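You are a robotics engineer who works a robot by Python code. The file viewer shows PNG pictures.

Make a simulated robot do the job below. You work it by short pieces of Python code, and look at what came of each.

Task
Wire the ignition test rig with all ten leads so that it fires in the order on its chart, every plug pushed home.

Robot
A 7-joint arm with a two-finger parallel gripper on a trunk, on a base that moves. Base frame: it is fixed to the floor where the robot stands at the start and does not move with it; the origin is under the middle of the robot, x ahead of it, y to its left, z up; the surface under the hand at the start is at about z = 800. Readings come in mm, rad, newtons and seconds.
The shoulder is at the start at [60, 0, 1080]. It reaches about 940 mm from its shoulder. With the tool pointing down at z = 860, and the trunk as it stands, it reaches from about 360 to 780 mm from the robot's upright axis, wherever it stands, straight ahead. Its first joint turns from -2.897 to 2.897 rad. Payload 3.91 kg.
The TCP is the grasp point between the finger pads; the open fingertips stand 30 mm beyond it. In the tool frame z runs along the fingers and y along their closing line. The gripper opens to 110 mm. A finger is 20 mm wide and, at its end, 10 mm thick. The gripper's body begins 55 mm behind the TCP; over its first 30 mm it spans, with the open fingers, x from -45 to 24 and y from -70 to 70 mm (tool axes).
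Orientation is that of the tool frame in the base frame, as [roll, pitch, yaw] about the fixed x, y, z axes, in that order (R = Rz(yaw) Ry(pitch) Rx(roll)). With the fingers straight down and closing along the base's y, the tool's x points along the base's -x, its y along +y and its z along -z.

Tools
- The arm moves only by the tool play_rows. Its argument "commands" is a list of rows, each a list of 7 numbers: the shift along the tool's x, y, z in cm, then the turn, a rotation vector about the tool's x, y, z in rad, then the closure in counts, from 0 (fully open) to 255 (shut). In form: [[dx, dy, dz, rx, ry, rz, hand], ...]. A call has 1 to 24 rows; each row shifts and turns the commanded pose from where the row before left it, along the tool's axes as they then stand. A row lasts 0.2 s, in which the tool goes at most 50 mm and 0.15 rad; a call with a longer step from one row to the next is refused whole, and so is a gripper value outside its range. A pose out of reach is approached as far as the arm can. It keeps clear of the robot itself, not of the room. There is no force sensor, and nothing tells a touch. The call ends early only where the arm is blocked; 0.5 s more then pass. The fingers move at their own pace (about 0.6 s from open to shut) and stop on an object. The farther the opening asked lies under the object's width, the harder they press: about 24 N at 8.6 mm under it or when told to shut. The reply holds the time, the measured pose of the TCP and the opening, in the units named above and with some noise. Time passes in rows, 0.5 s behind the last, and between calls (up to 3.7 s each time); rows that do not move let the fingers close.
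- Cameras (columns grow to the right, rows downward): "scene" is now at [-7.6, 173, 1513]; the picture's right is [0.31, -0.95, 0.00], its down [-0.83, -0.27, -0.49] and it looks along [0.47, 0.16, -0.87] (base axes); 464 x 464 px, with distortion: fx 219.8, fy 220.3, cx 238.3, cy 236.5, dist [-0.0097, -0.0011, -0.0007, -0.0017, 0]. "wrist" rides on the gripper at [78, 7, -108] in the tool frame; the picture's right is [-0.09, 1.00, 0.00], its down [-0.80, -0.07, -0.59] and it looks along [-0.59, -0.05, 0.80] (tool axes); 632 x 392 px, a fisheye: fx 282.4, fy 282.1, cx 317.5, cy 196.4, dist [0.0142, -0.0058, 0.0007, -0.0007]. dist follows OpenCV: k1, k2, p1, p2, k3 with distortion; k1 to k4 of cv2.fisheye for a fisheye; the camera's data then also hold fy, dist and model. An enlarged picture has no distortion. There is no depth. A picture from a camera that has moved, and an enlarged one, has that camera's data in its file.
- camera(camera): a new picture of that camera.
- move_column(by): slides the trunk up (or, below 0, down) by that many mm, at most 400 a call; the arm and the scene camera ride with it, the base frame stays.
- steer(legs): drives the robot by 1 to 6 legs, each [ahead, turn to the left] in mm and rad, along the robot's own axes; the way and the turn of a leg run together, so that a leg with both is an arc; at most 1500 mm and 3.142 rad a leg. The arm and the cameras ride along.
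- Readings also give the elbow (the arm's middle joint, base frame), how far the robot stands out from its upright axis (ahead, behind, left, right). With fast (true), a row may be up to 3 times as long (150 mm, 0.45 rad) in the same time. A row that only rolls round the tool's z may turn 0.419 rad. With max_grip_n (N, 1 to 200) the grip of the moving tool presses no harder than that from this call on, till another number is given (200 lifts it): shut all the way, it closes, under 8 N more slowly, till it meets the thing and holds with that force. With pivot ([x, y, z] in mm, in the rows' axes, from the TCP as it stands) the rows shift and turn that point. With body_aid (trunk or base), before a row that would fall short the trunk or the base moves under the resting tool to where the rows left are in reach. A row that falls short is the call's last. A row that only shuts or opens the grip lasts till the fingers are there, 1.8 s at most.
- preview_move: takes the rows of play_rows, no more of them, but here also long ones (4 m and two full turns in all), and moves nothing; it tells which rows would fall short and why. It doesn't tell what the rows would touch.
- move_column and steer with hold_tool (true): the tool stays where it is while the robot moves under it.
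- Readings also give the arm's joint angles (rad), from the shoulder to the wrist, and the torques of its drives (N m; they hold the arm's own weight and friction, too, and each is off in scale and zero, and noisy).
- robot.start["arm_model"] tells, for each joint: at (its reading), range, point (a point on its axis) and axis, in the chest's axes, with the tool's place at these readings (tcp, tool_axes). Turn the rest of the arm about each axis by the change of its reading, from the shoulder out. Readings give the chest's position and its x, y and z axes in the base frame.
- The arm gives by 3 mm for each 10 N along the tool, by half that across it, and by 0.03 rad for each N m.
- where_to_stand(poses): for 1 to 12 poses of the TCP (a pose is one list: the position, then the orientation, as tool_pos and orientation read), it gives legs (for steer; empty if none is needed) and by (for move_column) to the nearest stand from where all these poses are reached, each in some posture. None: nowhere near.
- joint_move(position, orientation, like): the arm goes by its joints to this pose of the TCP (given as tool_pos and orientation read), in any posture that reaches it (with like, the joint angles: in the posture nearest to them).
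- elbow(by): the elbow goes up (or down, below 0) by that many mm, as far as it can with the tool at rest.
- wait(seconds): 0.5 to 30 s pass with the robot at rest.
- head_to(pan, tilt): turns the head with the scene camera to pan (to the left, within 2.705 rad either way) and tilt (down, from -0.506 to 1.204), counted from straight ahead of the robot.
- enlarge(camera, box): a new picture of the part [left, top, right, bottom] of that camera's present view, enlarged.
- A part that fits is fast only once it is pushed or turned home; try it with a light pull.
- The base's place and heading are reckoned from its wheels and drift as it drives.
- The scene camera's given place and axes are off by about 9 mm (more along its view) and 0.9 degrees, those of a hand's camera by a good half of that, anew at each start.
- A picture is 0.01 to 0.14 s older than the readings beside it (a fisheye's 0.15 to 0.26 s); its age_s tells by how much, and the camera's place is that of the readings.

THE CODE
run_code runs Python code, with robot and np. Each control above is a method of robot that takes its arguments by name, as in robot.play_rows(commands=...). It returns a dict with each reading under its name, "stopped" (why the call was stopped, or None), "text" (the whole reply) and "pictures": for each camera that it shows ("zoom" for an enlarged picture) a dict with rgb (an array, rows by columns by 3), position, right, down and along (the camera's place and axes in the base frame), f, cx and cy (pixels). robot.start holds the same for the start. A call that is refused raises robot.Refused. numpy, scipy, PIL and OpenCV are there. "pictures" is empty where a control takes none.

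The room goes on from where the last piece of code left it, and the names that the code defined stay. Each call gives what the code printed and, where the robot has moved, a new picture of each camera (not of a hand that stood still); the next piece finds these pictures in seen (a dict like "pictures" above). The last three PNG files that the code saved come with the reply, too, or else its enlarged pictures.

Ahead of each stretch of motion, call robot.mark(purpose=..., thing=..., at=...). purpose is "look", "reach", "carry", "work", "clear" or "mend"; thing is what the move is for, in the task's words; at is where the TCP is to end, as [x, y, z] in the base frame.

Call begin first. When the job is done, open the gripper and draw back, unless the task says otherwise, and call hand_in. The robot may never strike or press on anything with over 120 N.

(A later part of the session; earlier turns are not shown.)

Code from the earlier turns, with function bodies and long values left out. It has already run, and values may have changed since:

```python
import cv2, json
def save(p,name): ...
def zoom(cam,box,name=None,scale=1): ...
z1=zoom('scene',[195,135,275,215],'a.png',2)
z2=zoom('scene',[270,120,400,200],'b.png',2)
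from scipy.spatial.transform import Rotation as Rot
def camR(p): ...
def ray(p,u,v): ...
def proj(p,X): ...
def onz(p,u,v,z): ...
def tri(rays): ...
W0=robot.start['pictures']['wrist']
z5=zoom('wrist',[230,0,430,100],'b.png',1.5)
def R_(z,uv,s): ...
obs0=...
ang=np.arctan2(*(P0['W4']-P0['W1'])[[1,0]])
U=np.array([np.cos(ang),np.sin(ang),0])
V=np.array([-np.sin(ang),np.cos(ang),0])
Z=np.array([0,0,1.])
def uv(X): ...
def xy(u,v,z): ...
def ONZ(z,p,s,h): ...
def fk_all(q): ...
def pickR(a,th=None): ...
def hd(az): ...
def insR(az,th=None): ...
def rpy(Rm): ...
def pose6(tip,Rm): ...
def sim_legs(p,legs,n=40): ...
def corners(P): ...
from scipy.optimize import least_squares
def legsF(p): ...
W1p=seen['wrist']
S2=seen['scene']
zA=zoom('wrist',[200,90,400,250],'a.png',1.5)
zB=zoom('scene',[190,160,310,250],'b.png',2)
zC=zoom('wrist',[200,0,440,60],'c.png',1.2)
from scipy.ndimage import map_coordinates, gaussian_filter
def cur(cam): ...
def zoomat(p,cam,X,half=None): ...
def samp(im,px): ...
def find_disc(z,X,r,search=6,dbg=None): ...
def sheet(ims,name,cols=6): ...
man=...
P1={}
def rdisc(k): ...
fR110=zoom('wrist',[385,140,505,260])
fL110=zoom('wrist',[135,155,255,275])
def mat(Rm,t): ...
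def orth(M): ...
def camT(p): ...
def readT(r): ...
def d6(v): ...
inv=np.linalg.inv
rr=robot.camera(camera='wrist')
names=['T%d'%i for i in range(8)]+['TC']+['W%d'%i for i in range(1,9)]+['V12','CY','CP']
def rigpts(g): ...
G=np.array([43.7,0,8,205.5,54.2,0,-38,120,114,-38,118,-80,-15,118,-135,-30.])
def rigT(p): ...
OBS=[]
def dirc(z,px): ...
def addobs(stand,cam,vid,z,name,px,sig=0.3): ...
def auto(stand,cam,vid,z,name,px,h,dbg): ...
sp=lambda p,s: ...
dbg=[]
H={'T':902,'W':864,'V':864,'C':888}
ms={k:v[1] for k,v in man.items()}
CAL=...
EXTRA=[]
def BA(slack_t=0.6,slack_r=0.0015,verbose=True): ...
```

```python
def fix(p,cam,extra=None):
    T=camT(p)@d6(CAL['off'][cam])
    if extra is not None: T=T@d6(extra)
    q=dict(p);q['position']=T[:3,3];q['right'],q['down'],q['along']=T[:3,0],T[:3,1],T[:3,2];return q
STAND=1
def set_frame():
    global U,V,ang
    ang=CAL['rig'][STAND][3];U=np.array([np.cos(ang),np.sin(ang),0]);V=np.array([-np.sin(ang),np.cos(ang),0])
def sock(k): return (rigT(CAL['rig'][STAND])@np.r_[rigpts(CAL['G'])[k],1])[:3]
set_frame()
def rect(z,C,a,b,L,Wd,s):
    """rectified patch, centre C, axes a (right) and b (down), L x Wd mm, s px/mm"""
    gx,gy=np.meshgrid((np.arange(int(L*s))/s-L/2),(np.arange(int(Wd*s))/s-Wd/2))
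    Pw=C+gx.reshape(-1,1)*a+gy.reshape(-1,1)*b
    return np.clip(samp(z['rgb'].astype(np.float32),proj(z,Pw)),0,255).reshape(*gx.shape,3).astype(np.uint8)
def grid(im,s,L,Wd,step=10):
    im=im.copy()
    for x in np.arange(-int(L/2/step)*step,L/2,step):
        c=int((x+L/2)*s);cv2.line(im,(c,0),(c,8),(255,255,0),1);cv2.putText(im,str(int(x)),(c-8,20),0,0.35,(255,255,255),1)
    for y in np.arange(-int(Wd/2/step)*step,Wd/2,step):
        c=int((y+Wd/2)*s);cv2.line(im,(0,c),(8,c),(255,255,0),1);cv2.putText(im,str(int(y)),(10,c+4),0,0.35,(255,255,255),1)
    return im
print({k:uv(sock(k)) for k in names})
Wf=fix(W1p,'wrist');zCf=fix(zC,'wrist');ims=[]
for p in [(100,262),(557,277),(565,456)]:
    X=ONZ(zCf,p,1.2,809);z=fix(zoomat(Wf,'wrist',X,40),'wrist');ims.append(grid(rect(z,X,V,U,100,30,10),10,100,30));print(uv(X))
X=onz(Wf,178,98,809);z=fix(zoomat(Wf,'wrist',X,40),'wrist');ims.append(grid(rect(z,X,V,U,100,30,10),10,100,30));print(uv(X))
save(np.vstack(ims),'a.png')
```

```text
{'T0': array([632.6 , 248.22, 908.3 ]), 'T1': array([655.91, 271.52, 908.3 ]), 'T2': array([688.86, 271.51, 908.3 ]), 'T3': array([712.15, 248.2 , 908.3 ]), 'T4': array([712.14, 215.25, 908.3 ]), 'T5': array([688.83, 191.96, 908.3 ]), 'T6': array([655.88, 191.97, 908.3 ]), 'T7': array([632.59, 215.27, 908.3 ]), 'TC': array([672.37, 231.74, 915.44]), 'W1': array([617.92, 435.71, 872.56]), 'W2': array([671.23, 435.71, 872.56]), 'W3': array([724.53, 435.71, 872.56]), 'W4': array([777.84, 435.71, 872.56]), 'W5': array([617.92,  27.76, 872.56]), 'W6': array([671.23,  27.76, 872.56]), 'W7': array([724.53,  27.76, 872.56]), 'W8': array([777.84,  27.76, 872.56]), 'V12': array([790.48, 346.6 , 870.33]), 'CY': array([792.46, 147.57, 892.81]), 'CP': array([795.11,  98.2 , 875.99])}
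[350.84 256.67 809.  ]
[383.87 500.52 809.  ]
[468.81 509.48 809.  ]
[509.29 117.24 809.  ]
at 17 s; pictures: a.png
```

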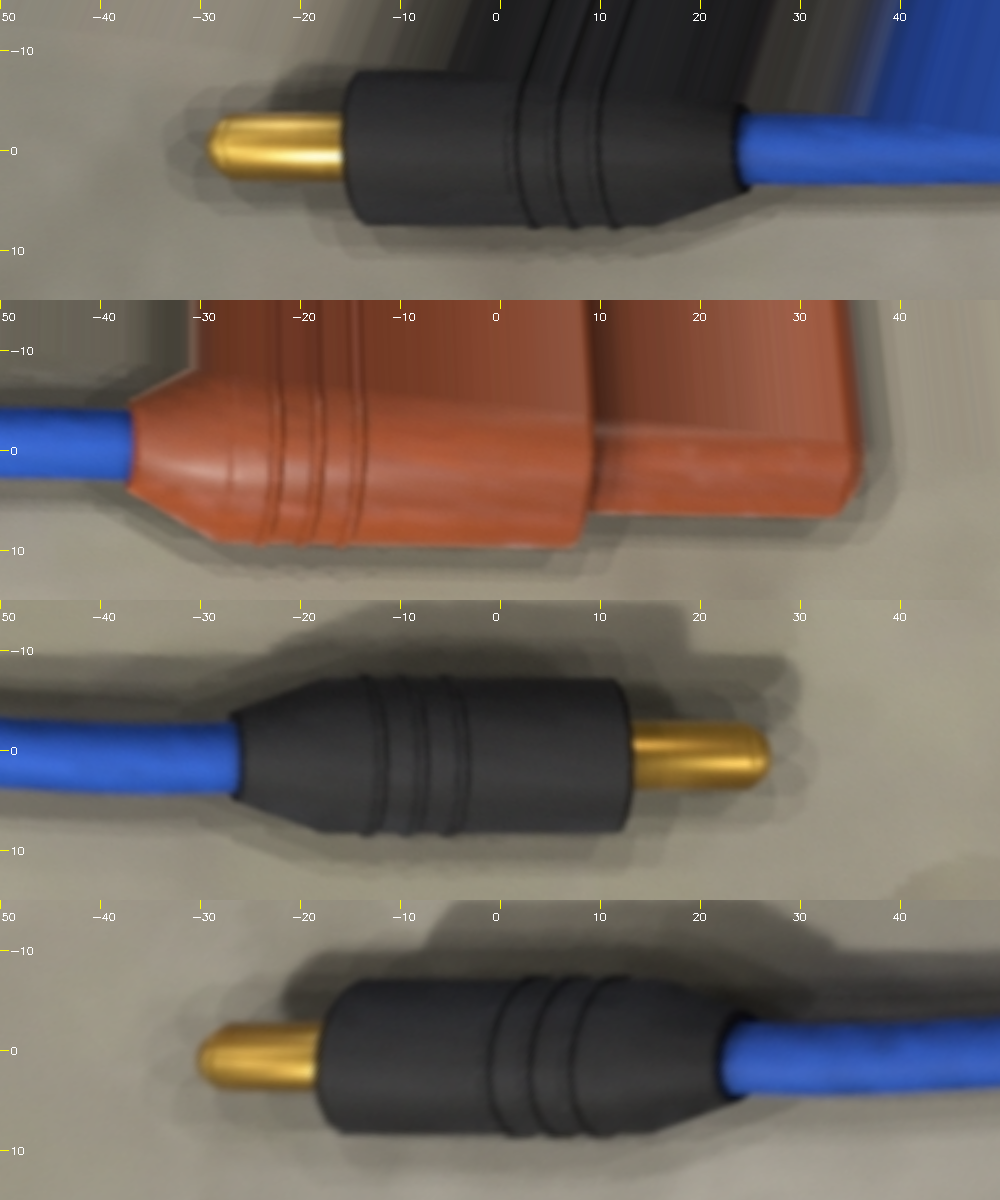

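```python
def zoomat(p,cam,X,half=None):
    c=proj(p,X)[0];W,H=(632,392) if cam=='wrist' else (464,464)
    half=half or (50 if cam=='wrist' else 38)
    c=np.clip(np.round(c),12,[W-12,H-12]);hx=min(half,c[0],W-c[0]);hy=min(half,c[1],H-c[1])
    return robot.enlarge(camera=cam,box=[int(c[0]-hx),int(c[1]-hy),int(c[0]+hx),int(c[1]+hy)])['pictures']['zoom']
R0=np.diag([1.,-1,-1]);rad=np.radians;deg=np.degrees
def RR(psi,beta,gam=0): return Rot.from_euler('ZXY',[rad(psi)+ang,rad(gam),-rad(beta)]).as_matrix()@R0
def ER(Rm,near=180):
    a,g,b=Rot.from_matrix(Rm@R0).as_euler('ZXY');p=deg(a-ang);p+=360*np.round((near-p)/360);return np.array([p,-deg(b),deg(g)])
def ST(s):
    Rm=RR(*s[3:6]);return mat(Rm,xy(*s[:3])-30*Rm[:,2])
def TS(T,near=180): return np.r_[uv(T[:3,3]+30*T[:3,2]),ER(T[:3,:3],near)]
cnt=lambda w:float(np.clip(255*(1-w/110),0,255))
M=dict(T=mat(Rot.from_euler('xyz',[-3.142,0,-2.92]).as_matrix(),[379.6,493,1193.5]),psi=180,w=110,last=None,q=np.array([-0.171,0.003,-0.14,1.847,0,1.292,0.031]))
def here(): return TS(M['T'],M['psi'])
def path(way,vmax=40,wmax=0.135,blend=1.5,ease=2.0):
    S=[np.r_[here(),M['w']]]
    for w in way:
        w=list(w);w+= [0]*(6-len(w))
        S.append(np.array(w+[S[-1][6]] if len(w)==6 else w,float))
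    D=[S[0]]
    for a,b in zip(S[:-1],S[1:]):
        f=np.linspace(0,1,21);Ts=[ST(a+(b-a)*t) for t in f]
        c=sum(max(np.linalg.norm(x[:3,3]-y[:3,3])/vmax,Rot.from_matrix(x[:3,:3].T@y[:3,:3]).magnitude()/wmax) for x,y in zip(Ts[:-1],Ts[1:]))
        n=max(int(np.ceil(c*20)),2);D+=[a+(b-a)*t for t in np.linspace(0,1,n+1)[1:]]
    D=np.array(D);k=int(blend*20)
    if k and len(way)>1:
        k=min(k,len(D)-1);E=np.vstack([2*D[0]-D[k:0:-1],D,2*D[-1]-D[-2:-k-2:-1]]);ker=np.hanning(2*k+3)[1:-1];ker/=ker.sum()
        D=np.stack([np.convolve(E[:,j],ker,'valid') for j in range(7)],1)
    L=(len(D)-1)/20;N=max(int(np.ceil(L+ease*min(1,L))),1)
    t=(np.arange(N)+.5);v=np.minimum(1,np.minimum(t,N-t)/max(ease,.5));s=np.cumsum(v)/v.sum()*(len(D)-1)
    return np.array([[np.interp(x,np.arange(len(D)),D[:,j]) for j in range(7)] for x in s])
def torows(S):
    T=M['T'];rows=[]
    for s in S:
        Tn=ST(s);d=inv(T)@Tn;rows.append([float(x) for x in np.r_[d[:3,3]/10,Rot.from_matrix(d[:3,:3]).as_rotvec(),cnt(s[6])]]);T=Tn
    return rows
LOG=[]
def play(S,**kw):
    rows=torows(S);nc=int(np.ceil(len(rows)/24));i=0
    for ch in np.array_split(np.arange(len(rows)),nc):
        r=robot.play_rows(commands=[rows[j] for j in ch],**kw);s=S[ch[-1]];M.update(T=ST(s),psi=s[3],w=s[6],last=r,q=np.array(r['joint angles']))
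        LOG.append((s.copy(),{k:v for k,v in r.items() if k!='pictures'}))
        if r['stopped'] or 'short' in r['text']: print('STOP',r['text']);break
    m=TS(readT(r),M['psi']);print('rows',len(rows),'cmd',here(),'meas-cmd',m-here(),'w',r['width'],'q',M['q'],'chest z',r['chest position'][2]);return r
def go(way,**kw):
    pk={k:kw.pop(k) for k in list(kw) if k in('vmax','wmax','blend','ease')};return play(path(way,**pk),**kw)
def prev(way,**pk):
    S=path(way,**pk)
    if len(S)>24: S=S[np.round(np.linspace(0,len(S)-1,24)).astype(int)]
    print(len(S),robot.preview_move(commands=torows(S))['text'])
def mark(p,thing,s): robot.mark(purpose=p,thing=thing,at=[round(float(x),1) for x in ST(list(s[:6])+[0]*(6-len(s[:6])))[:3,3]])
print(here())
prev([[510,114,875,270,45,0,34]])
prev([[510,114,875,270,45,0,34],[510,114,809,270,45],[510,130,900,270,45],[600,250,990,200,0],[689,271,965,180,-45]])
```

```text
[ 488.12  385.86 1163.5   178.62   -0.     -0.02]
16 every row is in reach
24 every row is in reach
at 17 s; pictures: scene, wrist
```

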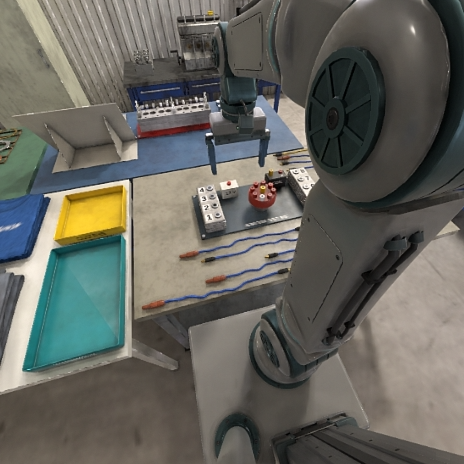

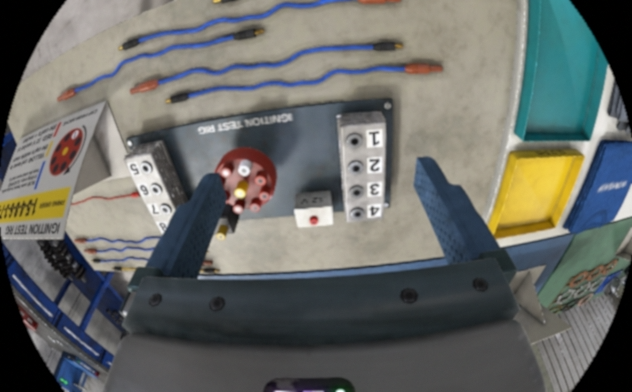

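```python
s=[510,114,880,270,45,0,34]
mark('reach','black plug of the first blue lead',s)
r=go([s]);print(r['text'])
Wn=cur('wrist');Mx=inv(readT(r))@camT(Wn);print(Mx[:3,3],np.round(Mx[:3,:3].T,4).tolist())
```

```text
rows 16 cmd [510. 114. 880. 270.  45.   0.] meas-cmd [-1.14  0.36  1.7   0.16  0.03 -0.19] w 34.8 q [-0.16  0.7  -0.46  2.13 -1.22  0.51 -0.64] chest z 1079.6
t: 21.1
tool_pos: [460.6, 255.3, 902.9]
orientation: [3.137, -0.786, -1.319]
width: 34.8
joint angles: [-0.162, 0.703, -0.459, 2.129, -1.223, 0.511, -0.637]
joint torques: [-0.18, -16.12, -3.8, -4.32, -0.15, 0.77, 0.07]
elbow: [262.9, 481.0, 1348.9]
joints allow a turn about the tool's z of: [5.76, -2.443]
trunk travel left (down, up): [-525.0, 85.0]
robot x, y, heading: [-55.1, 381.8, 0.224]
stands out: [528.0, 256.0, 258.0, 266.0]
chest position: [-53.0, 382.2, 1079.6]
chest axes: [[0.9755, 0.2202, -0.0001], [-0.2202, 0.9755, 0.0], [0.0001, 0.0, 1.0]]
head pan, tilt: [-0.251, 0.949]
[  77.05    6.22 -108.49] [[-0.0873, 0.9962, 0.0002], [-0.8016, -0.0701, -0.5937], [-0.5915, -0.052, 0.8047]]
at 21 s; pictures: scene, wrist
```

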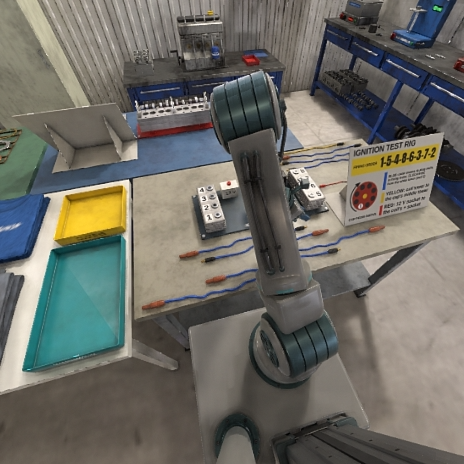

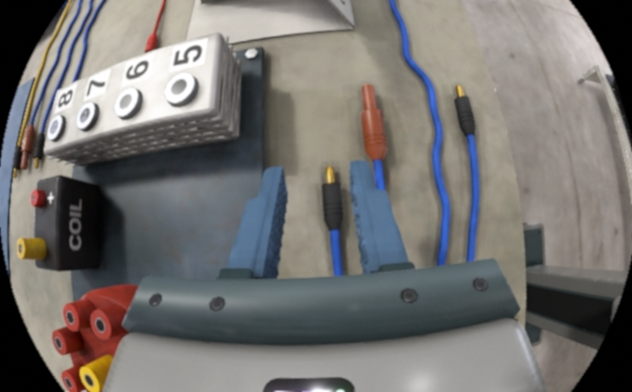

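```python
NV=[0]
def observe(cam,keys=None,search=4,sheetname=None,minsc=0.6,base=None,verbose=True):
    """finds sockets in the present view, adds them to OBS"""
    NV[0]+=1;vid=f'{cam[0]}{NV[0]}';p=base or cur(cam);pf=fix(p,cam);dbg=[];got=[]
    W,Hh=(632,392) if cam=='wrist' else (464,464)
    for k in keys or names:
        X=sock(k);c=proj(pf,X)[0];cc=(X-pf['position'])@camR(pf)
        if cc[2]<0.35*np.linalg.norm(cc) or not(8<c[0]<W-8 and 8<c[1]<Hh-8): continue
        z=zoomat(pf,cam,X);zf=fix(z,cam);n=len(dbg);o=find_disc(zf,X,rdisc(k)-(0.3 if k[0]=='W' else 0),search,dbg)
        ok=o[3]>minsc and abs(o[2]-RD[k[0] if k!='CP' else 'V'])<0.3
        cv2.putText(dbg[-1],k+('' if ok else ' x'),(3,14),0,0.5,(255,255,0) if ok else (255,0,0),1)
        if ok: addobs(STAND,cam,vid,z,k,o[0]);got.append((k,np.round(uv(o[1]-X)[:2],2).tolist()))
    if sheetname and dbg: sheet([cv2.resize(d,(100,100)) for d in dbg],sheetname,10)
    if verbose: print(vid,got)
    return vid
RD={'T':4.05,'C':4.05,'W':6.7,'V':2.35}
v=observe('wrist',search=7,sheetname='a.png');BA()
f35=zoom('wrist',[255,130,385,260],'b.png',1.5)
```

```text
w1 []
cost 10.727710061944252 264
G [  43.05   -0.      7.14  203.98   53.31   -1.14  -35.74  118.11  114.86  -37.97  120.09  -84.17  -15.49  122.74 -133.53  -32.31]
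sd [0.39 0.   0.16 1.86 0.49 0.18 0.41 1.13 1.05 0.49 1.2  0.8  0.55 1.39 1.24 0.84]
rig 0 [585.81 394.51 908.5 ] 0.2276 [4.71 3.91 4.68]
rig 1 [595.8  388.34 908.3 ] 0.2457 [5.25 3.05 4.69]
wrist [-0.23 -0.57  0.23] [ 2.74  1.19 -1.14] sd [2.23 2.77 2.93] [1.66 2.49 3.23]
scene [ 0.54 -1.32 -4.37] [0.08 1.19 3.58] sd [2.34 2.4  3.5 ] [1.76 2.5  3.47]
S0 20 med 0.07 max 0.49 [ 0.02 -0.04 -0.02] [ 0.22 -0.11  0.01]
S2 19 med 0.11 max 0.19 [-0.02  0.03 -0.  ] [-0.21  0.14  0.09]
W0 15 med 0.06 max 0.86 [ 0.01 -0.22  0.25] [0.93 0.2  0.2 ]
W1 16 med 0.05 max 0.68 [-0.02  0.2  -0.24] [-0.68 -0.09 -0.3 ]
at 21 s; pictures: a.png, b.png
```

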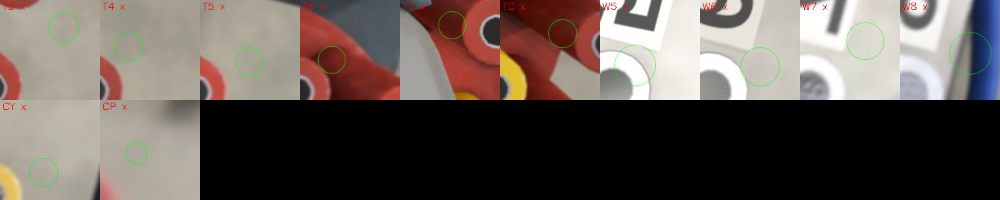

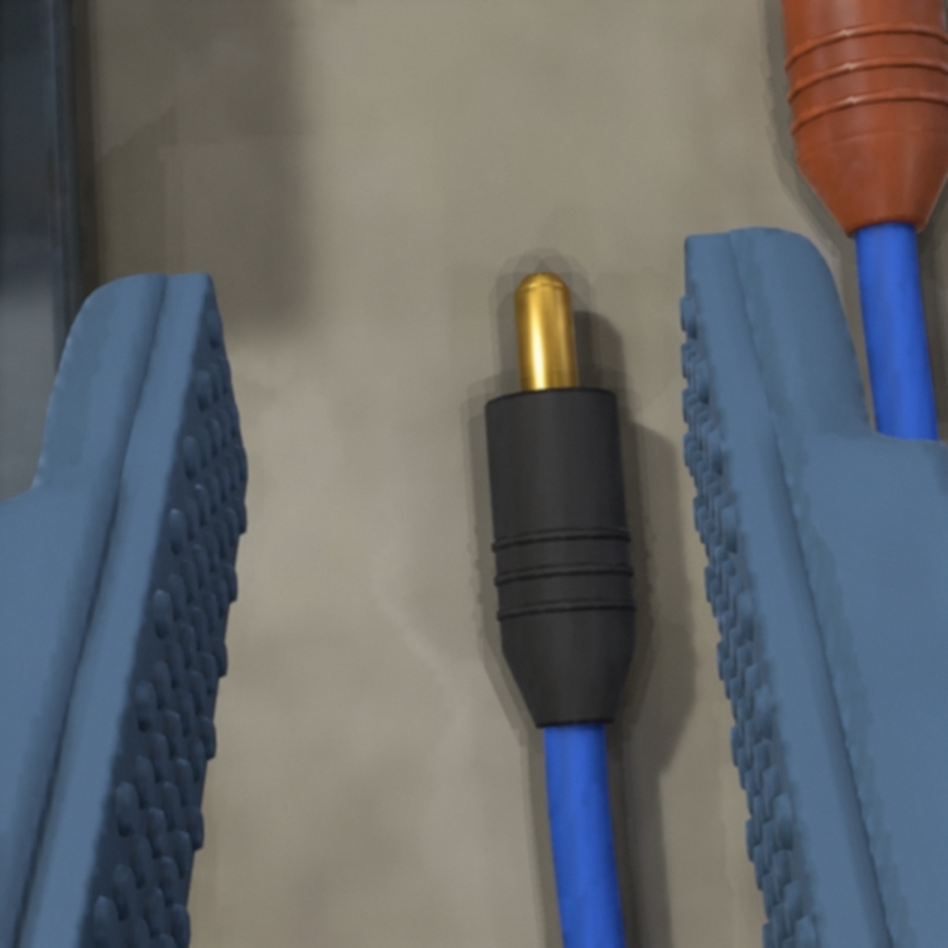

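```python
for k,p in {'W5':(180,88),'W6':(127,102),'W7':(86,115),'W8':(55,127),'T6':(100,322),'T5':(72,316),'TC':(88,377),'CY':(22,249)}.items():
    addobs(1,'wrist','tmp',Wn,k,p,1.5)
BA(verbose=False);OBS[:]=[o for o in OBS if o['vid']!='tmp']
v=observe('wrist',search=4,sheetname='a.png');BA();set_frame()
TC0=mat(orth(np.array([[-0.0873,0.9962,0.0002],[-0.8016,-0.0701,-0.5937],[-0.5915,-0.052,0.8047]]).T),[77.3,6.8,-108.8])
def toolray(z,px,Tc=None):
    Tc=TC0@d6(CAL['off']['wrist']) if Tc is None else Tc
    return Tc[:3,3],Tc[:3,:3]@dirc(z,px)
for n,a,b,sg in[('L near',(fL110,(470,123)),(f35,sp((210,274),1.5)),-1),('R near',(fR110,(146,132)),(f35,sp((686,238),1.5)),1)]:
    o1,d1=toolray(*a);o2,d2=toolray(*b)
    print(n,tri([(o1-[0,sg*55.05,0],d1),(o2-[0,sg*17.4,0],d2)]), [o+d*(sg*w-o[1])/d[1] for o,d,w in[(o1,d1,55.05),(o2,d2,17.4)]],[o+d*(30-o[2])/d[2] for o,d in[(o1,d1),(o2,d2)]])
for n,a,sg in[('L far',(fL110,(511,237)),-1),('R far',(fR110,(128,253)),1)]:
    o,d=toolray(*a);print(n,o+d*(30-o[2])/d[2])
```

```text
w2 [('T3', [-0.71, 2.37]), ('T4', [-0.07, 2.2]), ('T5', [0.29, 1.85]), ('T6', [0.09, 1.61]), ('TC', [-0.38, 2.19]), ('W6', [1.9, -0.53]), ('W7', [2.56, 0.09]), ('CY', [0.99, 2.28])]
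cost 28.356383137061695 294
G [  42.16   -0.      6.99  199.65   52.21   -1.1   -34.91  115.65  112.42  -37.02  117.57  -82.39  -15.1   120.07 -130.67  -31.45]
sd [0.1  0.   0.12 0.47 0.14 0.18 0.23 0.39 0.28 0.32 0.49 0.27 0.39 0.92 0.44 0.78]
rig 0 [572.78 387.83 914.25] 0.2281 [1.67 1.39 2.63]
rig 1 [581.23 390.23 914.  ] 0.2482 [1.36 0.99 2.58]
wrist [-0.03 -9.5  -2.74] [ 0.37  1.85 -0.04] sd [1.01 0.85 2.53] [1.29 1.51 2.26]
scene [2.84 3.79 1.53] [0.81 0.19 2.44] sd [1.77 1.36 2.71] [1.67 1.84 2.34]
S0 20 med 0.06 max 0.54 [ 0.04 -0.06 -0.01] [0.3  0.33 0.65]
S2 19 med 0.13 max 0.22 [-0.01  0.09  0.01] [-0.28 -0.33 -0.58]
W0 15 med 0.07 max 0.94 [ 0.02 -0.28  0.28] [ 1.92  0.13 -0.8 ]
W1 16 med 0.07 max 0.70 [ 0.13  0.08 -0.24] [ 0.51  0.69 -3.24]
w2 8 med 0.10 max 0.40 [-0.15 -0.18 -0.15] [-2.39 -0.65  4.03]
L near (array([10.95, -0.32, 26.88]), [0.07813492311860472, 0.07813492311857653]) [array([ 11.27, -55.05,  26.17]), array([ 11.98, -17.4 ,  25.25])] [array([  9.08, -56.87,  30.  ]), array([  9.26, -18.31,  30.  ])]
R near (array([11.21,  1.35, 26.63]), [0.04141322800087302, 0.04141322800088796]) [array([13.32, 55.05, 23.01]), array([20.26, 17.4 , 10.7 ])] [array([ 9.33, 57.63, 30.  ]), array([ 9.24, 19.03, 30.  ])]
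L far [-10.58 -56.78  30.  ]
R far [-10.08  57.65  30.  ]
at 21 s; pictures: a.png
```

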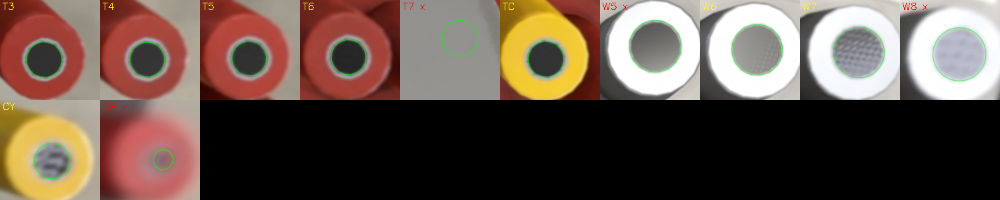

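```python
FING=[(dirc(fL110,(470,123)),9.6,-55.05),(dirc(fR110,(146,132)),9.6,55.05),(dirc(f35,sp((210,274),1.5)),9.6,-17.4),(dirc(f35,sp((686,238),1.5)),9.6,17.4),(dirc(fL110,(511,237)),-9.8,-55.05),(dirc(fR110,(128,253)),-9.8,55.05)]
def fingres(c):
    Mi=inv(TC0@d6(c['off']['wrist']));out=[]
    for d,x,y in FING:
        P=Mi[:3,:3]@np.array([x,y+np.sign(y)*0.6,30])+Mi[:3,3];n=np.linalg.norm(P);out.append((P-n*d)/0.4)
    return np.concatenate(out+[[(c['G'][3]-200)/0.15]])
EXTRA[:]=[fingres];BA(0.7,0.003);set_frame();print(fingres(CAL)*0.4)
RD.update({'T':4.0,'C':4.0,'W':6.55})
PROF={'pin':[(-14.8,0.8),(-13.0,3.0),(-12.0,3.4),(0,3.4),(0.01,7.5),(30,7.5),(40,4.2)],
      'boot':[(-26,4.5),(-24.5,6),(0,6),(0.01,9.4),(35,9.4),(45,4.4)]}
def outline(kind,F,a,campos):
    """outline points (3D) and outward directions of a plug with face centre F, pointing along a"""
    pr=np.array(PROF[kind]);out=[]
    vdir=campos-F;e2=np.cross(a,vdir);e2/=np.linalg.norm(e2);e1=np.cross(e2,a)
    th=np.linspace(0,2*np.pi,96,endpoint=False);ring=np.cos(th)[:,None]*e1+np.sin(th)[:,None]*e2
    return [F-a*s+r*ring for s,r in pr]
def plugmask_pts(z,kind,F,a):
    rings=[proj(z,R) for R in outline(kind,F,a,np.array(z['position']))];pr=PROF[kind]
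    k=[i for i,p in enumerate(pr) if p[0]==0][0]
    h1=cv2.convexHull(np.vstack(rings[:k+1]).astype(np.float32))[:,0];h2=cv2.convexHull(np.vstack(rings[k+1:]).astype(np.float32))[:,0]
    return h1,h2
def drawplug(z,kind,F,a,im=None,col=(0,255,0),s=1):
    im=cv2.resize(z['rgb'],None,fx=s,fy=s,interpolation=cv2.INTER_CUBIC) if im is None else im
    for h in plugmask_pts(z,kind,F,a): cv2.polylines(im,[np.round(((h+.5)*s-.5)*16).astype(np.int32)],True,col,1,cv2.LINE_AA,4)
    return im
sl=lambda v:CAL['slack'][v]
f35f=fix(f35,'wrist',sl(v))
# tip of the first lead's pin in the earlier far view (from the rectified patch) and in this view
zCf=fix(zC,'wrist',sl('W1'));W1f=fix(W1p,'wrist',sl('W1'))
far=(zCf['position'],None)
Xold=np.array([509.29+1.0,117.24-30.2,809.]);a_old=0.2457;Xold=Xold[0]*np.array([np.cos(a_old),np.sin(a_old),0])+Xold[1]*np.array([-np.sin(a_old),np.cos(a_old),0])+Xold[2]*Z
px=proj(Wf,Xold)[0]
X,e=tri([ray(W1f,*px),R_(f35f,(542,273),1.5)]);print('tip',uv(X),e)
for h in (812,815,818,821):
    A=ONZ(f35f,(486,403),1.5,h);B=ONZ(f35f,(616,396),1.5,h);print(h,np.linalg.norm(A-B),uv(ONZ(f35f,(542,273),1.5,h)),uv(ONZ(f35f,(575,720),1.5,h)))
Tt=camT(f35f)@inv(TC0@d6(CAL['off']['wrist']));print('tool by vision',TS(Tt,270),'cmd',here())
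```

```text
cost 21.707109708819253 313
G [  42.21   -0.      7.01  199.98   52.26   -1.19  -34.94  115.69  112.62  -37.12  117.72  -82.53  -15.18  120.25 -130.91  -31.6 ]
sd [0.05 0.   0.12 0.14 0.08 0.19 0.23 0.32 0.13 0.32 0.41 0.2  0.39 0.9  0.34 0.79]
rig 0 [574.89 387.48 910.12] 0.2257 [1.3  1.09 0.83]
rig 1 [582.99 389.11 909.93] 0.2462 [0.62 0.75 0.76]
wrist [-0.39 -9.96  1.24] [1.53 0.98 2.09] sd [0.35 0.32 0.54] [1.84 1.9  2.14]
scene [2.23 4.1  4.36] [0.03 1.49 4.02] sd [1.48 1.23 1.07] [2.44 2.53 2.89]
S0 20 med 0.06 max 0.49 [ 0.07 -0.08  0.03] [0.36 0.34 1.18]
S2 19 med 0.11 max 0.21 [-0.04  0.13 -0.  ] [-0.36 -0.18 -0.74]
W0 15 med 0.04 max 0.82 [ 0.03 -0.31  0.25] [ 2.57  0.1  -1.38]
W1 16 med 0.05 max 0.68 [-0.02  0.12 -0.64] [ 0.45  0.18 -3.96]
w2 8 med 0.07 max 0.15 [-0.37 -0.04  0.17] [-3.08 -0.94  5.68]
[ 0.07 -0.13  0.01 -0.06 -0.15 -0.    0.22 -0.07  0.02 -0.13 -0.14 -0.    0.09  0.11  0.03 -0.07  0.28  0.04 -0.05]
tip [502.93  88.6  805.9 ] [0.25257261132007486, 0.2525726113201772]
812 14.80320106658807 [502.73  90.05 812.  ] [502.82 141.21 812.  ]
815 14.603368572483914 [502.74  90.82 815.  ] [502.83 141.3  815.  ]
818 14.403536078379753 [502.74  91.6  818.  ] [502.83 141.38 818.  ]
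821 14.20370358427559 [502.75  92.37 821.  ] [502.84 141.47 821.  ]
tool by vision [510.01 114.44 881.06 269.83  44.85  -0.07] cmd [510.06 113.74 880.   269.97  45.     0.  ]
at 21 s; pictures: none, as the robot has not moved
```

```python
def hull_dist(h,P):
    """signed distance (outside +) of points to a convex polygon"""
    h=h.astype(float);e=np.roll(h,-1,0)-h;L=np.linalg.norm(e,axis=1);k=L>1e-6;h,e,L=h[k],e[k],L[k]
    n=np.stack([e[:,1],-e[:,0]],1)/L[:,None]
    if ((h-h.mean(0))*n).sum()<0: n=-n
    return ((P[:,None,:]-h[None])*n[None]).sum(2).max(1)
def hulls(z,kind,F,a):
    rings=[proj(z,R) for R in outline(kind,F,a,np.array(z['position']))];pr=PROF[kind];k=[i for i,p in enumerate(pr) if p[0]==0][0];out=[]
    for P in(np.vstack(rings[:k+1]),np.vstack(rings[k+1:])): out.append(P[cv2.convexHull(P.astype(np.float32),returnPoints=False)[:,0]])
    return out
def edges(z,kind,F,a,wmm,smax=None,occ=None):
    hs=hulls(z,kind,F,a);ppm=z['f']/((F-z['position'])@z['along']);im=z.setdefault('_s',gaussian_filter(z['rgb'].astype(np.float32),(1,1,0)));out=[]
    smax=smax or PROF[kind][-1][0]-3;p0,p1=proj(z,[F,F-a*smax]);ax=(p1-p0)/np.linalg.norm(p1-p0)**2
    for j,h in enumerate(hs):
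        hh=np.vstack([h,h[:1]]);L=np.r_[0,np.cumsum(np.linalg.norm(np.diff(hh,axis=0),axis=1))];s=np.arange(0,L[-1],0.5*ppm)
        f=lambda s:np.stack([np.interp(s%L[-1],L,hh[:,0]),np.interp(s%L[-1],L,hh[:,1])],1)
        P=f(s);t=f(s+.5)-f(s-.5);t/=np.linalg.norm(t,axis=1)[:,None];n=np.stack([t[:,1],-t[:,0]],1)
        if ((P-h.mean(0))*n).sum()<0:n=-n
        ok=(hull_dist(hs[1-j],P)>0.7*ppm)&((P-p0)@ax<1)&(P.min(1)>3)&(P.max(1)<im.shape[0]-4)
        if occ is not None: ok&=~occ(P)
        P,n=P[ok],n[ok]
        if not len(P): out.append(P);continue
        r=np.arange(-wmm*ppm-1,wmm*ppm+1.01,0.25);Q=P[:,None]+n[:,None]*r[None,:,None]
        v=samp(im,Q.reshape(-1,2)).reshape(len(P),len(r),3);g=np.linalg.norm(np.gradient(v,axis=1),axis=2)*4
        i=g.argmax(1);good=(i>0)&(i<len(r)-1)&(g.max(1)>2.5);out.append((P+n*r[i][:,None])[good])
    return out,ppm
def fitplug(views,kind,model,x0,sig=None,widths=(3,1.5,0.7,0.5),smax=None,occ=None):
    x=np.array(x0,float);x0=x.copy()
    for w in widths:
        F,a=model(x);E=[edges(z,kind,F,a,w,smax,occ) for z in views]
        def res(x,prior=True):
            F,a=model(x);o=[]
            for z,(e,ppm) in zip(views,E):
                for h,P in zip(hulls(z,kind,F,a),e):
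                    if len(P):o.append(hull_dist(h,P)/ppm)
            o=np.concatenate(o)
            if not prior:return o
            c=max(0.08,w*0.15);o=np.sign(o)*c*np.sqrt(np.log1p((o/c)**2))/0.3
            return o if sig is None else np.r_[o,(x-x0)/np.array(sig)]
        x=least_squares(res,x,diff_step=None,x_scale=1.0,jac='3-point').x
    e=res(x,False);return x,(len(e),float(np.median(np.abs(e))),float((np.abs(e)<0.2).mean()))
def lying(x): return xy(*x[:3]),hd(rad(x[3]))
def crop(z,im,kind,F,a,pad=25,size=400):
    P=np.vstack(hulls(z,kind,F,a));c=(P.min(0)+P.max(0))/2;h=(P.max(0)-P.min(0)).max()/2+pad
    s=size/(2*h);A=np.array([[s,0,size/2-s*c[0]],[0,s,size/2-s*c[1]]]);im=cv2.warpAffine(z['rgb'],A,(size,size),flags=cv2.INTER_CUBIC)
    for hh in hulls(z,kind,F,a): cv2.polylines(im,[np.round((hh@A[:,:2].T+A[:,2])*16).astype(np.int32)],True,(0,255,0),1,cv2.LINE_AA,4)
    return im
def show(z,kind,F,a,**k): return crop(z,None,kind,F,a,**k)
Wnf=fix(Wn,'wrist',sl(v))
def m1(x):
    PROF['pin']=[(-x[4],0.6),(-x[4]+0.9,2.2),(-x[4]+2.3,x[5]),(0,x[5]),(0.01,x[6]),(x[7],x[6]),(x[7]+10,4.1)];return lying(np.r_[x[:2],807.5,x[3]])
x,e=fitplug([f35f],'pin',m1,[502.8,103.5,0,270,14.8,3.4,7.5,30],sig=[9,9,1,20,2,1,1,2]);print(x,e)
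ims=[show(f35f,'pin',*m1(x))];PL=np.r_[x[:2],807.5,x[3]]
Xb=onz(Wnf,372,115,809.5);zb2=fix(zoomat(Wnf,'wrist',Xb),'wrist',sl(v))
def m2(x):
    PROF['boot']=[(-x[4],x[8]),(-x[4]+1.5,x[5]),(0,x[5]),(0.01,x[6]),(x[7],x[6]),(x[7]+10,4.2)];return lying(np.r_[x[:2],809.5,x[3]])
x,e=fitplug([zb2],'boot',m2,[*uv(onz(Wnf,371,110,809.5))[:2],0,270,26,6,9.4,35,4.5],sig=[9,9,1,20,3,1,1,3,1],widths=(4,2,1,.5));print(x,e);ims.append(show(zb2,'boot',*m2(x)));B2=x
# height from two views: the boot of the second lead seen now and from the start
z5f=fix(z5,'wrist',sl('W0'));Tz=rigT(CAL['rig'][1])@inv(rigT(CAL['rig'][0]))@camT(z5f);z5f['position']=Tz[:3,3];z5f['right'],z5f['down'],z5f['along']=Tz[:3,0],Tz[:3,1],Tz[:3,2]
x,e=fitplug([zb2,z5f],'boot',lying,[B2[0],B2[1],809.5,B2[3]]);print('boot 2 views',x,e);ims.append(show(z5f,'boot',*lying(x)))
Xp=onz(Wnf,463,98,807.5);zp4=fix(zoomat(Wnf,'wrist',Xp),'wrist',sl(v))
x,e=fitplug([zp4,z5f],'pin',lying,[*uv(Xp)[:2],807.5,270],widths=(4,2,1,.5));print('pin 2 views',x,e);ims.append(show(z5f,'pin',*lying(x)))
sheet(ims,'a.png',2)
```

```text
[502.9  104.12   0.   269.97  14.61   2.34   7.7   28.43] (218, 0.053973407142465527, 0.8165137614678899)
[462.96  44.1    0.   270.12  27.01   5.83   9.26  34.08   4.05] (289, 0.053475204642789674, 0.8858131487889274)
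boot 2 views [462.2   42.35 805.81 270.1 ] (591, 0.17698468815812085, 0.5465313028764806)
pin 2 views [369.74  28.93 804.35 268.77] (414, 0.135741267631521, 0.6763285024154589)
at 21 s; pictures: a.png
```

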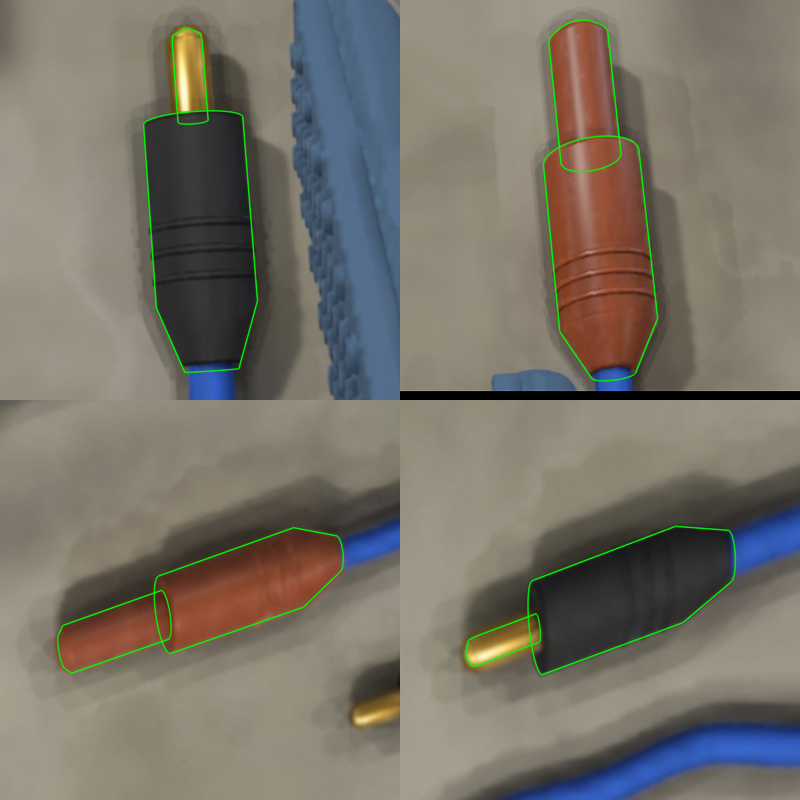

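```python
def feat(rgb):
    f=gaussian_filter(rgb.astype(np.float32),(1,1,0))+6;s=f.sum(2)
    return np.stack([(f[...,0]-f[...,2])/s*260,(f[...,1]-f[...,2])/s*160,np.log(s)*45],2)
def feat_pin(rgb):
    F=feat(rgb);F[...,:2]=np.minimum(F[...,:2],[60,30]);F[...,2]*=0.25;return F
def edges(z,kind,F,a,wmm,smax=None,occ=None):
    hs=hulls(z,kind,F,a);ppm=z['f']/((F-z['position'])@z['along']);out=[]
    if '_f' not in z: z['_f']=feat(z['rgb']);z['_fp']=feat_pin(z['rgb'])
    smax=smax or PROF[kind][-1][0]-3;p0,p1=proj(z,[F,F-a*smax]);ax=(p1-p0)/np.linalg.norm(p1-p0)**2
    for j,h in enumerate(hs):
        im=z['_fp'] if(j==0 and kind=='pin') else z['_f']
        hh=np.vstack([h,h[:1]]);L=np.r_[0,np.cumsum(np.linalg.norm(np.diff(hh,axis=0),axis=1))];s=np.arange(0,L[-1],0.5*ppm)
        f=lambda s:np.stack([np.interp(s%L[-1],L,hh[:,0]),np.interp(s%L[-1],L,hh[:,1])],1)
        P=f(s);t=f(s+.5)-f(s-.5);t/=np.linalg.norm(t,axis=1)[:,None];n=np.stack([t[:,1],-t[:,0]],1)
        if ((P-h.mean(0))*n).sum()<0:n=-n
        ok=(hull_dist(hs[1-j],P)>0.7*ppm)&((P-p0)@ax<1)&(P.min(1)>3)&(P.max(1)<im.shape[0]-4)
        if occ is not None: ok&=~occ(z,P)
        P,n=P[ok],n[ok]
        if not len(P): out.append(P);continue
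        r=np.arange(-wmm*ppm-1,wmm*ppm+1.01,0.25);Q=P[:,None]+n[:,None]*r[None,:,None]
        v=samp(im,Q.reshape(-1,2)).reshape(len(P),len(r),3);g=np.linalg.norm(gaussian_filter(np.gradient(v,axis=1),(0,1.5,0)),axis=2)*4
        i=g.argmax(1);good=(i>0)&(i<len(r)-1)&(g.max(1)>1.5);out.append((P+n*r[i][:,None])[good])
    return out,ppm
def m1(x):
    PROF['pin']=[(-x[4],0.6),(-x[4]+0.7,2.0),(-x[4]+2.2,x[5]),(0,x[5]),(0.01,x[6]),(x[7],x[6]),(x[7]+10,4.1)];return lying(np.r_[x[:2],805,x[3]])
x,e=fitplug([f35f],'pin',m1,[502.9,104,0,270,15,3.4,7.7,29],sig=[9,9,1,20,2,1,1,2],widths=(1.5,.7,.5));print(x,e);m1(x);PL=np.r_[x[:2],805,x[3]]
ims=[show(f35f,'pin',*m1(x))]
def m2(x):
    PROF['boot']=[(-x[4],x[8]),(-x[4]+1.5,x[5]),(0,x[5]),(0.01,x[6]),(x[7],x[6]),(x[7]+10,4.2)];return lying(np.r_[x[:2],806.6,x[3]])
x,e=fitplug([zb2],'boot',m2,B2,sig=[9,9,1,20,3,1,1,3,1]);print(x,e);m2(x);ims.append(show(zb2,'boot',*m2(x)));B2=x
x,e=fitplug([zb2,z5f],'boot',lying,[B2[0],B2[1],806.6,B2[3]]);print('boot 2 views',x,e)
x,e=fitplug([zp4,z5f],'pin',lying,[369.7,28.9,804.4,269]);print('pin4 2 views',x,e)
x,e=fitplug([f35f,z5f],'pin',lying,PL);print('pin1 2 views',x,e)
zBf=fix(zB,'scene',sl('S2'))
for n,pz,az in[('pin2',(585,455),90),('pin3',(193,412),90)]:
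    X=uv(ONZ(zCf,pz,1.2,805));x,e=fitplug([zCf,zBf],'pin',lying,[X[0],X[1],805,az],widths=(4,2,1,.6));print(n,x,e);ims.append(show(zBf,'pin',*lying(x)))
sheet(ims,'a.png',2);print(PROF)
```

```text
[502.93 103.69   0.   270.14  15.58   3.32   7.71  28.81] (224, 0.015140207740000963, 0.9464285714285714)
[462.42  43.06  -0.   269.99  27.73   5.85   9.35  34.14   4.  ] (287, 0.04120165453861386, 0.8501742160278746)
boot 2 views [462.22  42.48 805.48 269.97] (601, 0.12275618673417217, 0.6788685524126455)
pin4 2 views [369.71  28.95 804.25 269.12] (466, 0.1013227944574068, 0.723175965665236)
pin1 2 views [502.93 103.51 804.16 270.13] (347, 0.07107219494013067, 0.6974063400576369)
pin2 [462.41 520.6  803.93  90.13] (456, 0.2133992534880194, 0.4342105263157895)
pin3 [414.79 289.84 804.17  89.88] (442, 0.14161072603468675, 0.5248868778280543)
{'pin': [(np.float64(-15.583293820062144), 0.6), (np.float64(-14.883293820062145), 2.0), (np.float64(-13.383293820062143), np.float64(3.31613891797348)), (0, np.float64(3.31613891797348)), (0.01, np.float64(7.707294092442344)), (np.float64(28.80978505675733), np.float64(7.707294092442344)), (np.float64(38.809785056757335), 4.1)], 'boot': [(np.float64(-27.730409095473668), np.float64(3.997594201222935)), (np.float64(-26.230409095473668), np.float64(5.849257778909529)), (0, np.float64(5.849257778909529)), (0.01, np.float64(9.35292095815874)), (np.float64(34.13500872151761), np.float64(9.35292095815874)), (np.float64(44.13500872151761), 4.2)]}
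at 21 s; pictures: a.png
```

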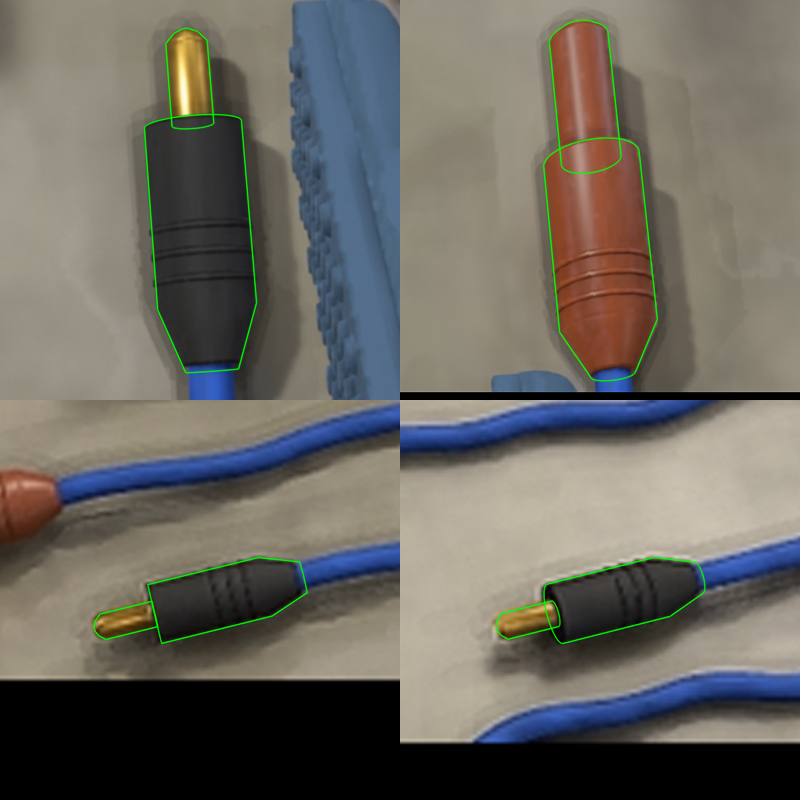

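```python
ZP={'pin':804.1,'boot':805.7};TAB=796.5
def TCAM(): return TC0@d6(CAL['off']['wrist'])
s=[502.9,115.0,804.0,270.1,45,0,30]
mark('reach','black plug of the first blue lead',s)
r=go([s],vmax=25)
Wg=fix(cur('wrist'),'wrist',sl(v));Tt=camT(Wg)@inv(TCAM());print('tool by cam',TS(Tt,270),r['joint torques'])
zg=fix(zoomat(Wg,'wrist',xy(502.9,112,804),60),'wrist',sl(v))
x,e=fitplug([zg],'pin',lying,[502.9,103.6,804.1,270.1],sig=[5,5,5,5]);print(x,e)
save(show(zg,'pin',*lying(x),size=600),'a.png')
```

```text
rows 6 cmd [502.9 115.  804.  270.1  45.    0. ] meas-cmd [ 1.19 -0.1   2.63 -0.04  0.38  0.14] w 30.1 q [-0.23  0.93 -0.53  2.1  -1.37  0.37 -0.35] chest z 1080.0
tool by cam [505.33 115.23 807.46 269.6   45.05   0.28] [-0.18, -15.16, -2.05, -1.45, 0.27, -0.42, 0.08]
[502.36 104.02 806.79 269.51] (220, 0.02700609952879427, 0.9454545454545454)
at 23 s; pictures: scene, wrist, a.png
```

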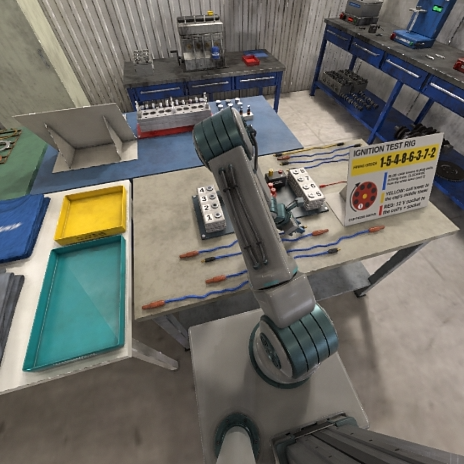

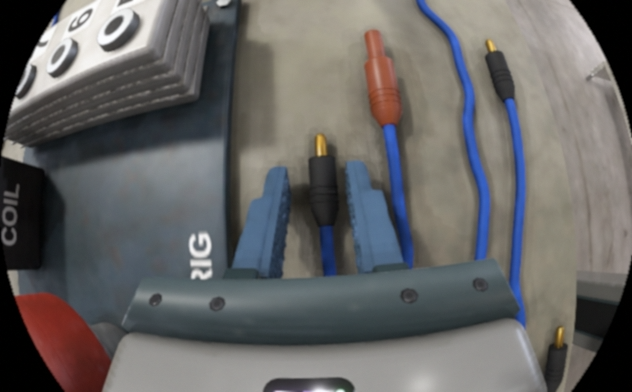

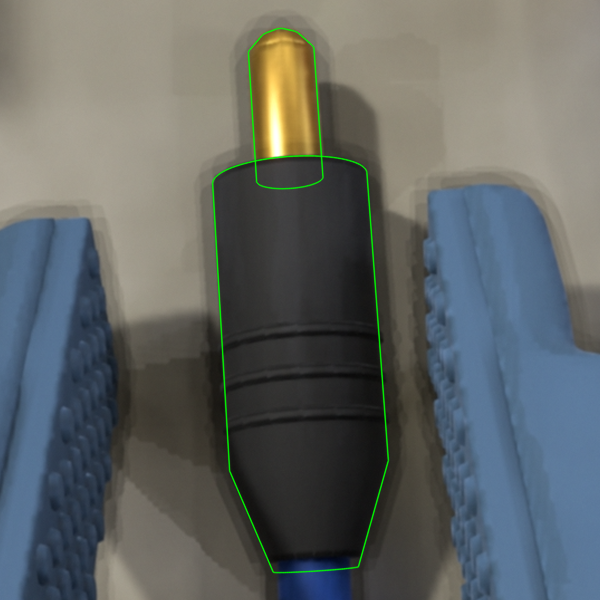

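```python
def jac(q):
    T,ax=fk_all(q);tip=T[:3,3]+30*T[:3,2]
    return np.array([np.cross(a,tip-p) for p,a in ax]).T/1000,T,ax
def gravY(q):
    T,ax=fk_all(q);sh=ax[1][0];el=ax[3][0];wr=ax[5][0]
    pts=[((sh+el)/2,3),(el,3),((el+wr)/2,5),(wr,5),(wr+100*T[:3,2],7)]
    return np.array([[np.cross(ax[j][1],P-ax[j][0])[2]*9.81/1000*(j<n) for P,n in pts] for j in range(7)])
TQ=[(np.array(robot.start['joint angles']),np.array(robot.start['joint torques'])),(np.array([-0.171,0.003,-0.14,1.847,0,1.292,0.031]),np.array([0.11,-9.35,0.18,-8.22,0.01,-0.12,0.0]))]+[(np.array(l[1]['joint angles']),np.array(l[1]['joint torques'])) for l in LOG]
from scipy.optimize import nnls
m,_=nnls(np.vstack([gravY(q) for q,t in TQ[:3]]),np.concatenate([t for q,t in TQ[:3]]));print(m)
for q,t in TQ:
    e=t-gravY(q)@m;J=jac(q)[0];F=-np.linalg.lstsq(J.T,e,rcond=None)[0];print(e,'F',F,'left',e+J.T@F)
Sg=fix(cur('scene'),'scene');zs=zoomat(Sg,'scene',xy(503,115,805),20);save(cv2.resize(zs['rgb'],None,fx=1.5,fy=1.5),'a.png')
```

```text
[5.31 0.   0.   0.5  1.87]
[-0.11  0.84 -0.01 -0.83  0.09 -0.04  0.11] F [-2.54 -0.25  0.8 ] left [-0.04  0.32 -0.08 -0.35  0.05  0.55  0.11]
[ 0.11  0.53  0.18 -0.16  0.01 -0.12 -0.  ] F [-1.21 -0.13  0.87] left [ 0.15  0.09  0.15 -0.1  -0.01  0.16 -0.  ]
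[-0.18 -0.18 -0.33 -0.5   0.22 -0.28  0.07] F [-0.84  0.46 -0.13] left [-0.15  0.01 -0.25 -0.01  0.33 -0.24  0.07]
[-0.18  1.7   2.76  0.82  0.43 -1.64  0.08] F [ 0.13 -1.69  6.38] left [ 0.48 -0.39  0.23  0.02  0.26 -0.38  0.08]
at 23 s; pictures: a.png
```

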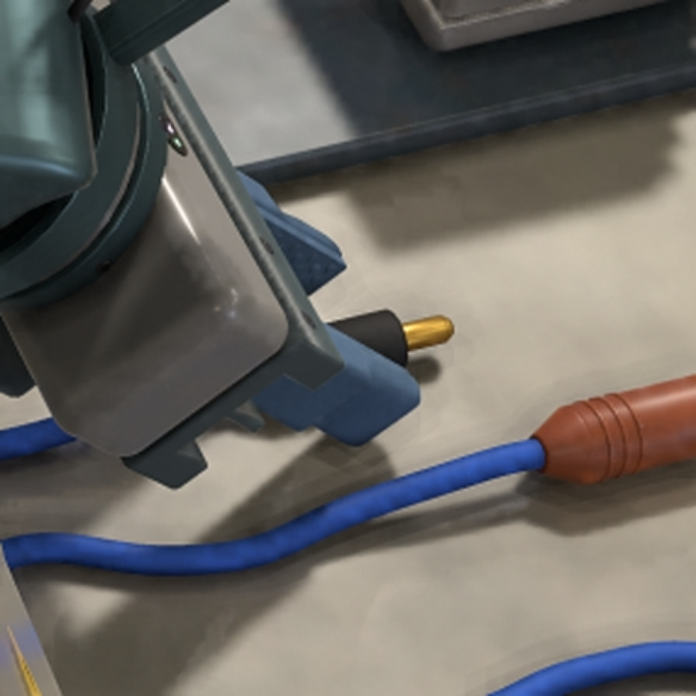

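```python
s=np.array([502.2,115.0,806.6,270.0,45,0,20]);s2=s.copy();s2[6]=0
r=play(np.array([s,s2]))
def force(r):
    q=np.array(r['joint angles']);e=np.array(r['joint torques'])-gravY(q)@m;J=jac(q)[0];F=-np.linalg.lstsq(J.T,e,rcond=None)[0];return uv(np.array(r['chest axes']).T@F)
print(force(r))
Wg=fix(cur('wrist'),'wrist',sl(v));Tt=camT(Wg)@inv(TCAM());print('tool by cam',TS(Tt,270))
zg2=fix(zoomat(Wg,'wrist',xy(502.9,112,804),60),'wrist',sl(v))
def intool(z):
    q={k:x for k,x in z.items()};T=TCAM();q['position']=T[:3,3];q['right'],q['down'],q['along']=T[:3,0],T[:3,1],T[:3,2];return q
A0=np.array([np.sqrt(.5),0,np.sqrt(.5)]);N0=np.array([np.sqrt(.5),0,-np.sqrt(.5)]);Y0=np.array([0,1.,0]);TIP=np.array([0,0,30.])
def held(x):
    """face centre: along, side, toward camera (from the fingertips' centre); pitch, yaw in degrees"""
    a=A0+np.tan(rad(x[3]))*N0+np.tan(rad(x[4]))*Y0;return TIP+x[0]*A0+x[1]*Y0+x[2]*N0,a/np.linalg.norm(a)
zt=intool(zg2);x,e=fitplug([zt],'pin',held,[12,0,-1.5,0,0],sig=[5,2,2,0.3,3]);print(x,e)
save(show(zt,'pin',*held(x),size=600),'a.png');H0=x;ZT0=zt
```

```text
rows 2 cmd [502.2 115.  806.6 270.   45.    0. ] meas-cmd [-0.47 -0.44  1.74  0.09 -0.14  0.23] w 13.7 q [-0.23  0.93 -0.53  2.11 -1.37  0.37 -0.34] chest z 1080.0
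[-1.81  0.81  0.08]
tool by cam [503.57 116.47 807.67 269.7   44.65   0.31]
[11.66 -0.19 -2.14  0.04 -0.27] (176, 0.04768955208250366, 0.8409090909090909)
at 24 s; pictures: scene, wrist, a.png
```

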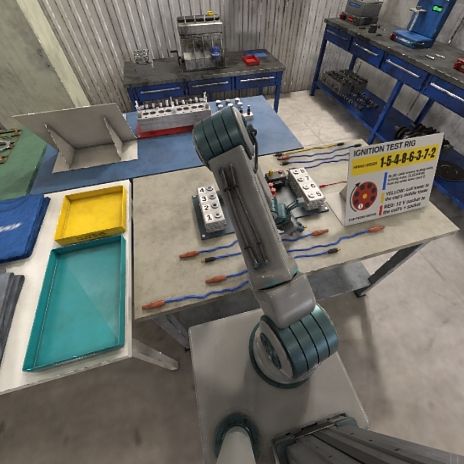

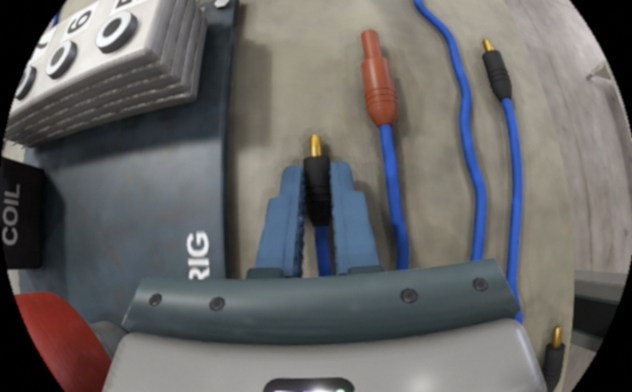

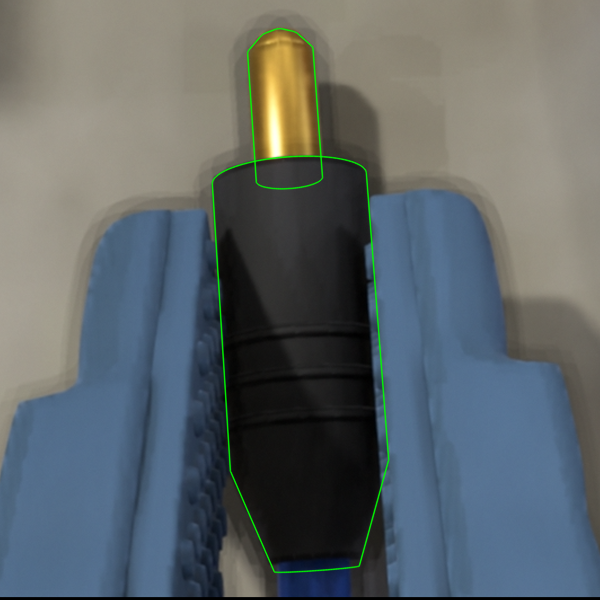

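```python
def over(k,h,alpha,H,kind,psi=None,rig=None):
    """state that puts the held plug upright with its face h above socket k"""
    F,a=held(H);psi=alpha+180 if psi is None else psi
    f=least_squares(lambda p:(RR(psi,p[0],p[1])@a)[:2],[-45,0]).x;Rm=RR(psi,*f)
    tip=sock(k)+h*Z-Rm@(F-TIP);return np.r_[uv(tip),psi,f]
s=over('T2',15.6+20,30,H0,'pin');print(s)
way=[[503,120,870,268,38],[580,200,990,235,-15],list(s)]
prev(way)
mark('carry','black plug of the first blue lead to the tower for well 4',s)
r=go(way);print(force(r))
```

```text
[674.48 273.3  957.19 210.   -45.04  -0.27]
17 every row is in reach
rows 17 cmd [674.48 273.3  957.19 210.   -45.04  -0.27] meas-cmd [-0.32 -2.08  1.35 -0.14 -0.11 -0.11] w 13.8 q [ 0.98  0.69  0.75  1.95  0.83  0.27 -1.77] chest z 1080.0
[-0.31  0.18 -1.01]
at 28 s; pictures: scene, wrist
```

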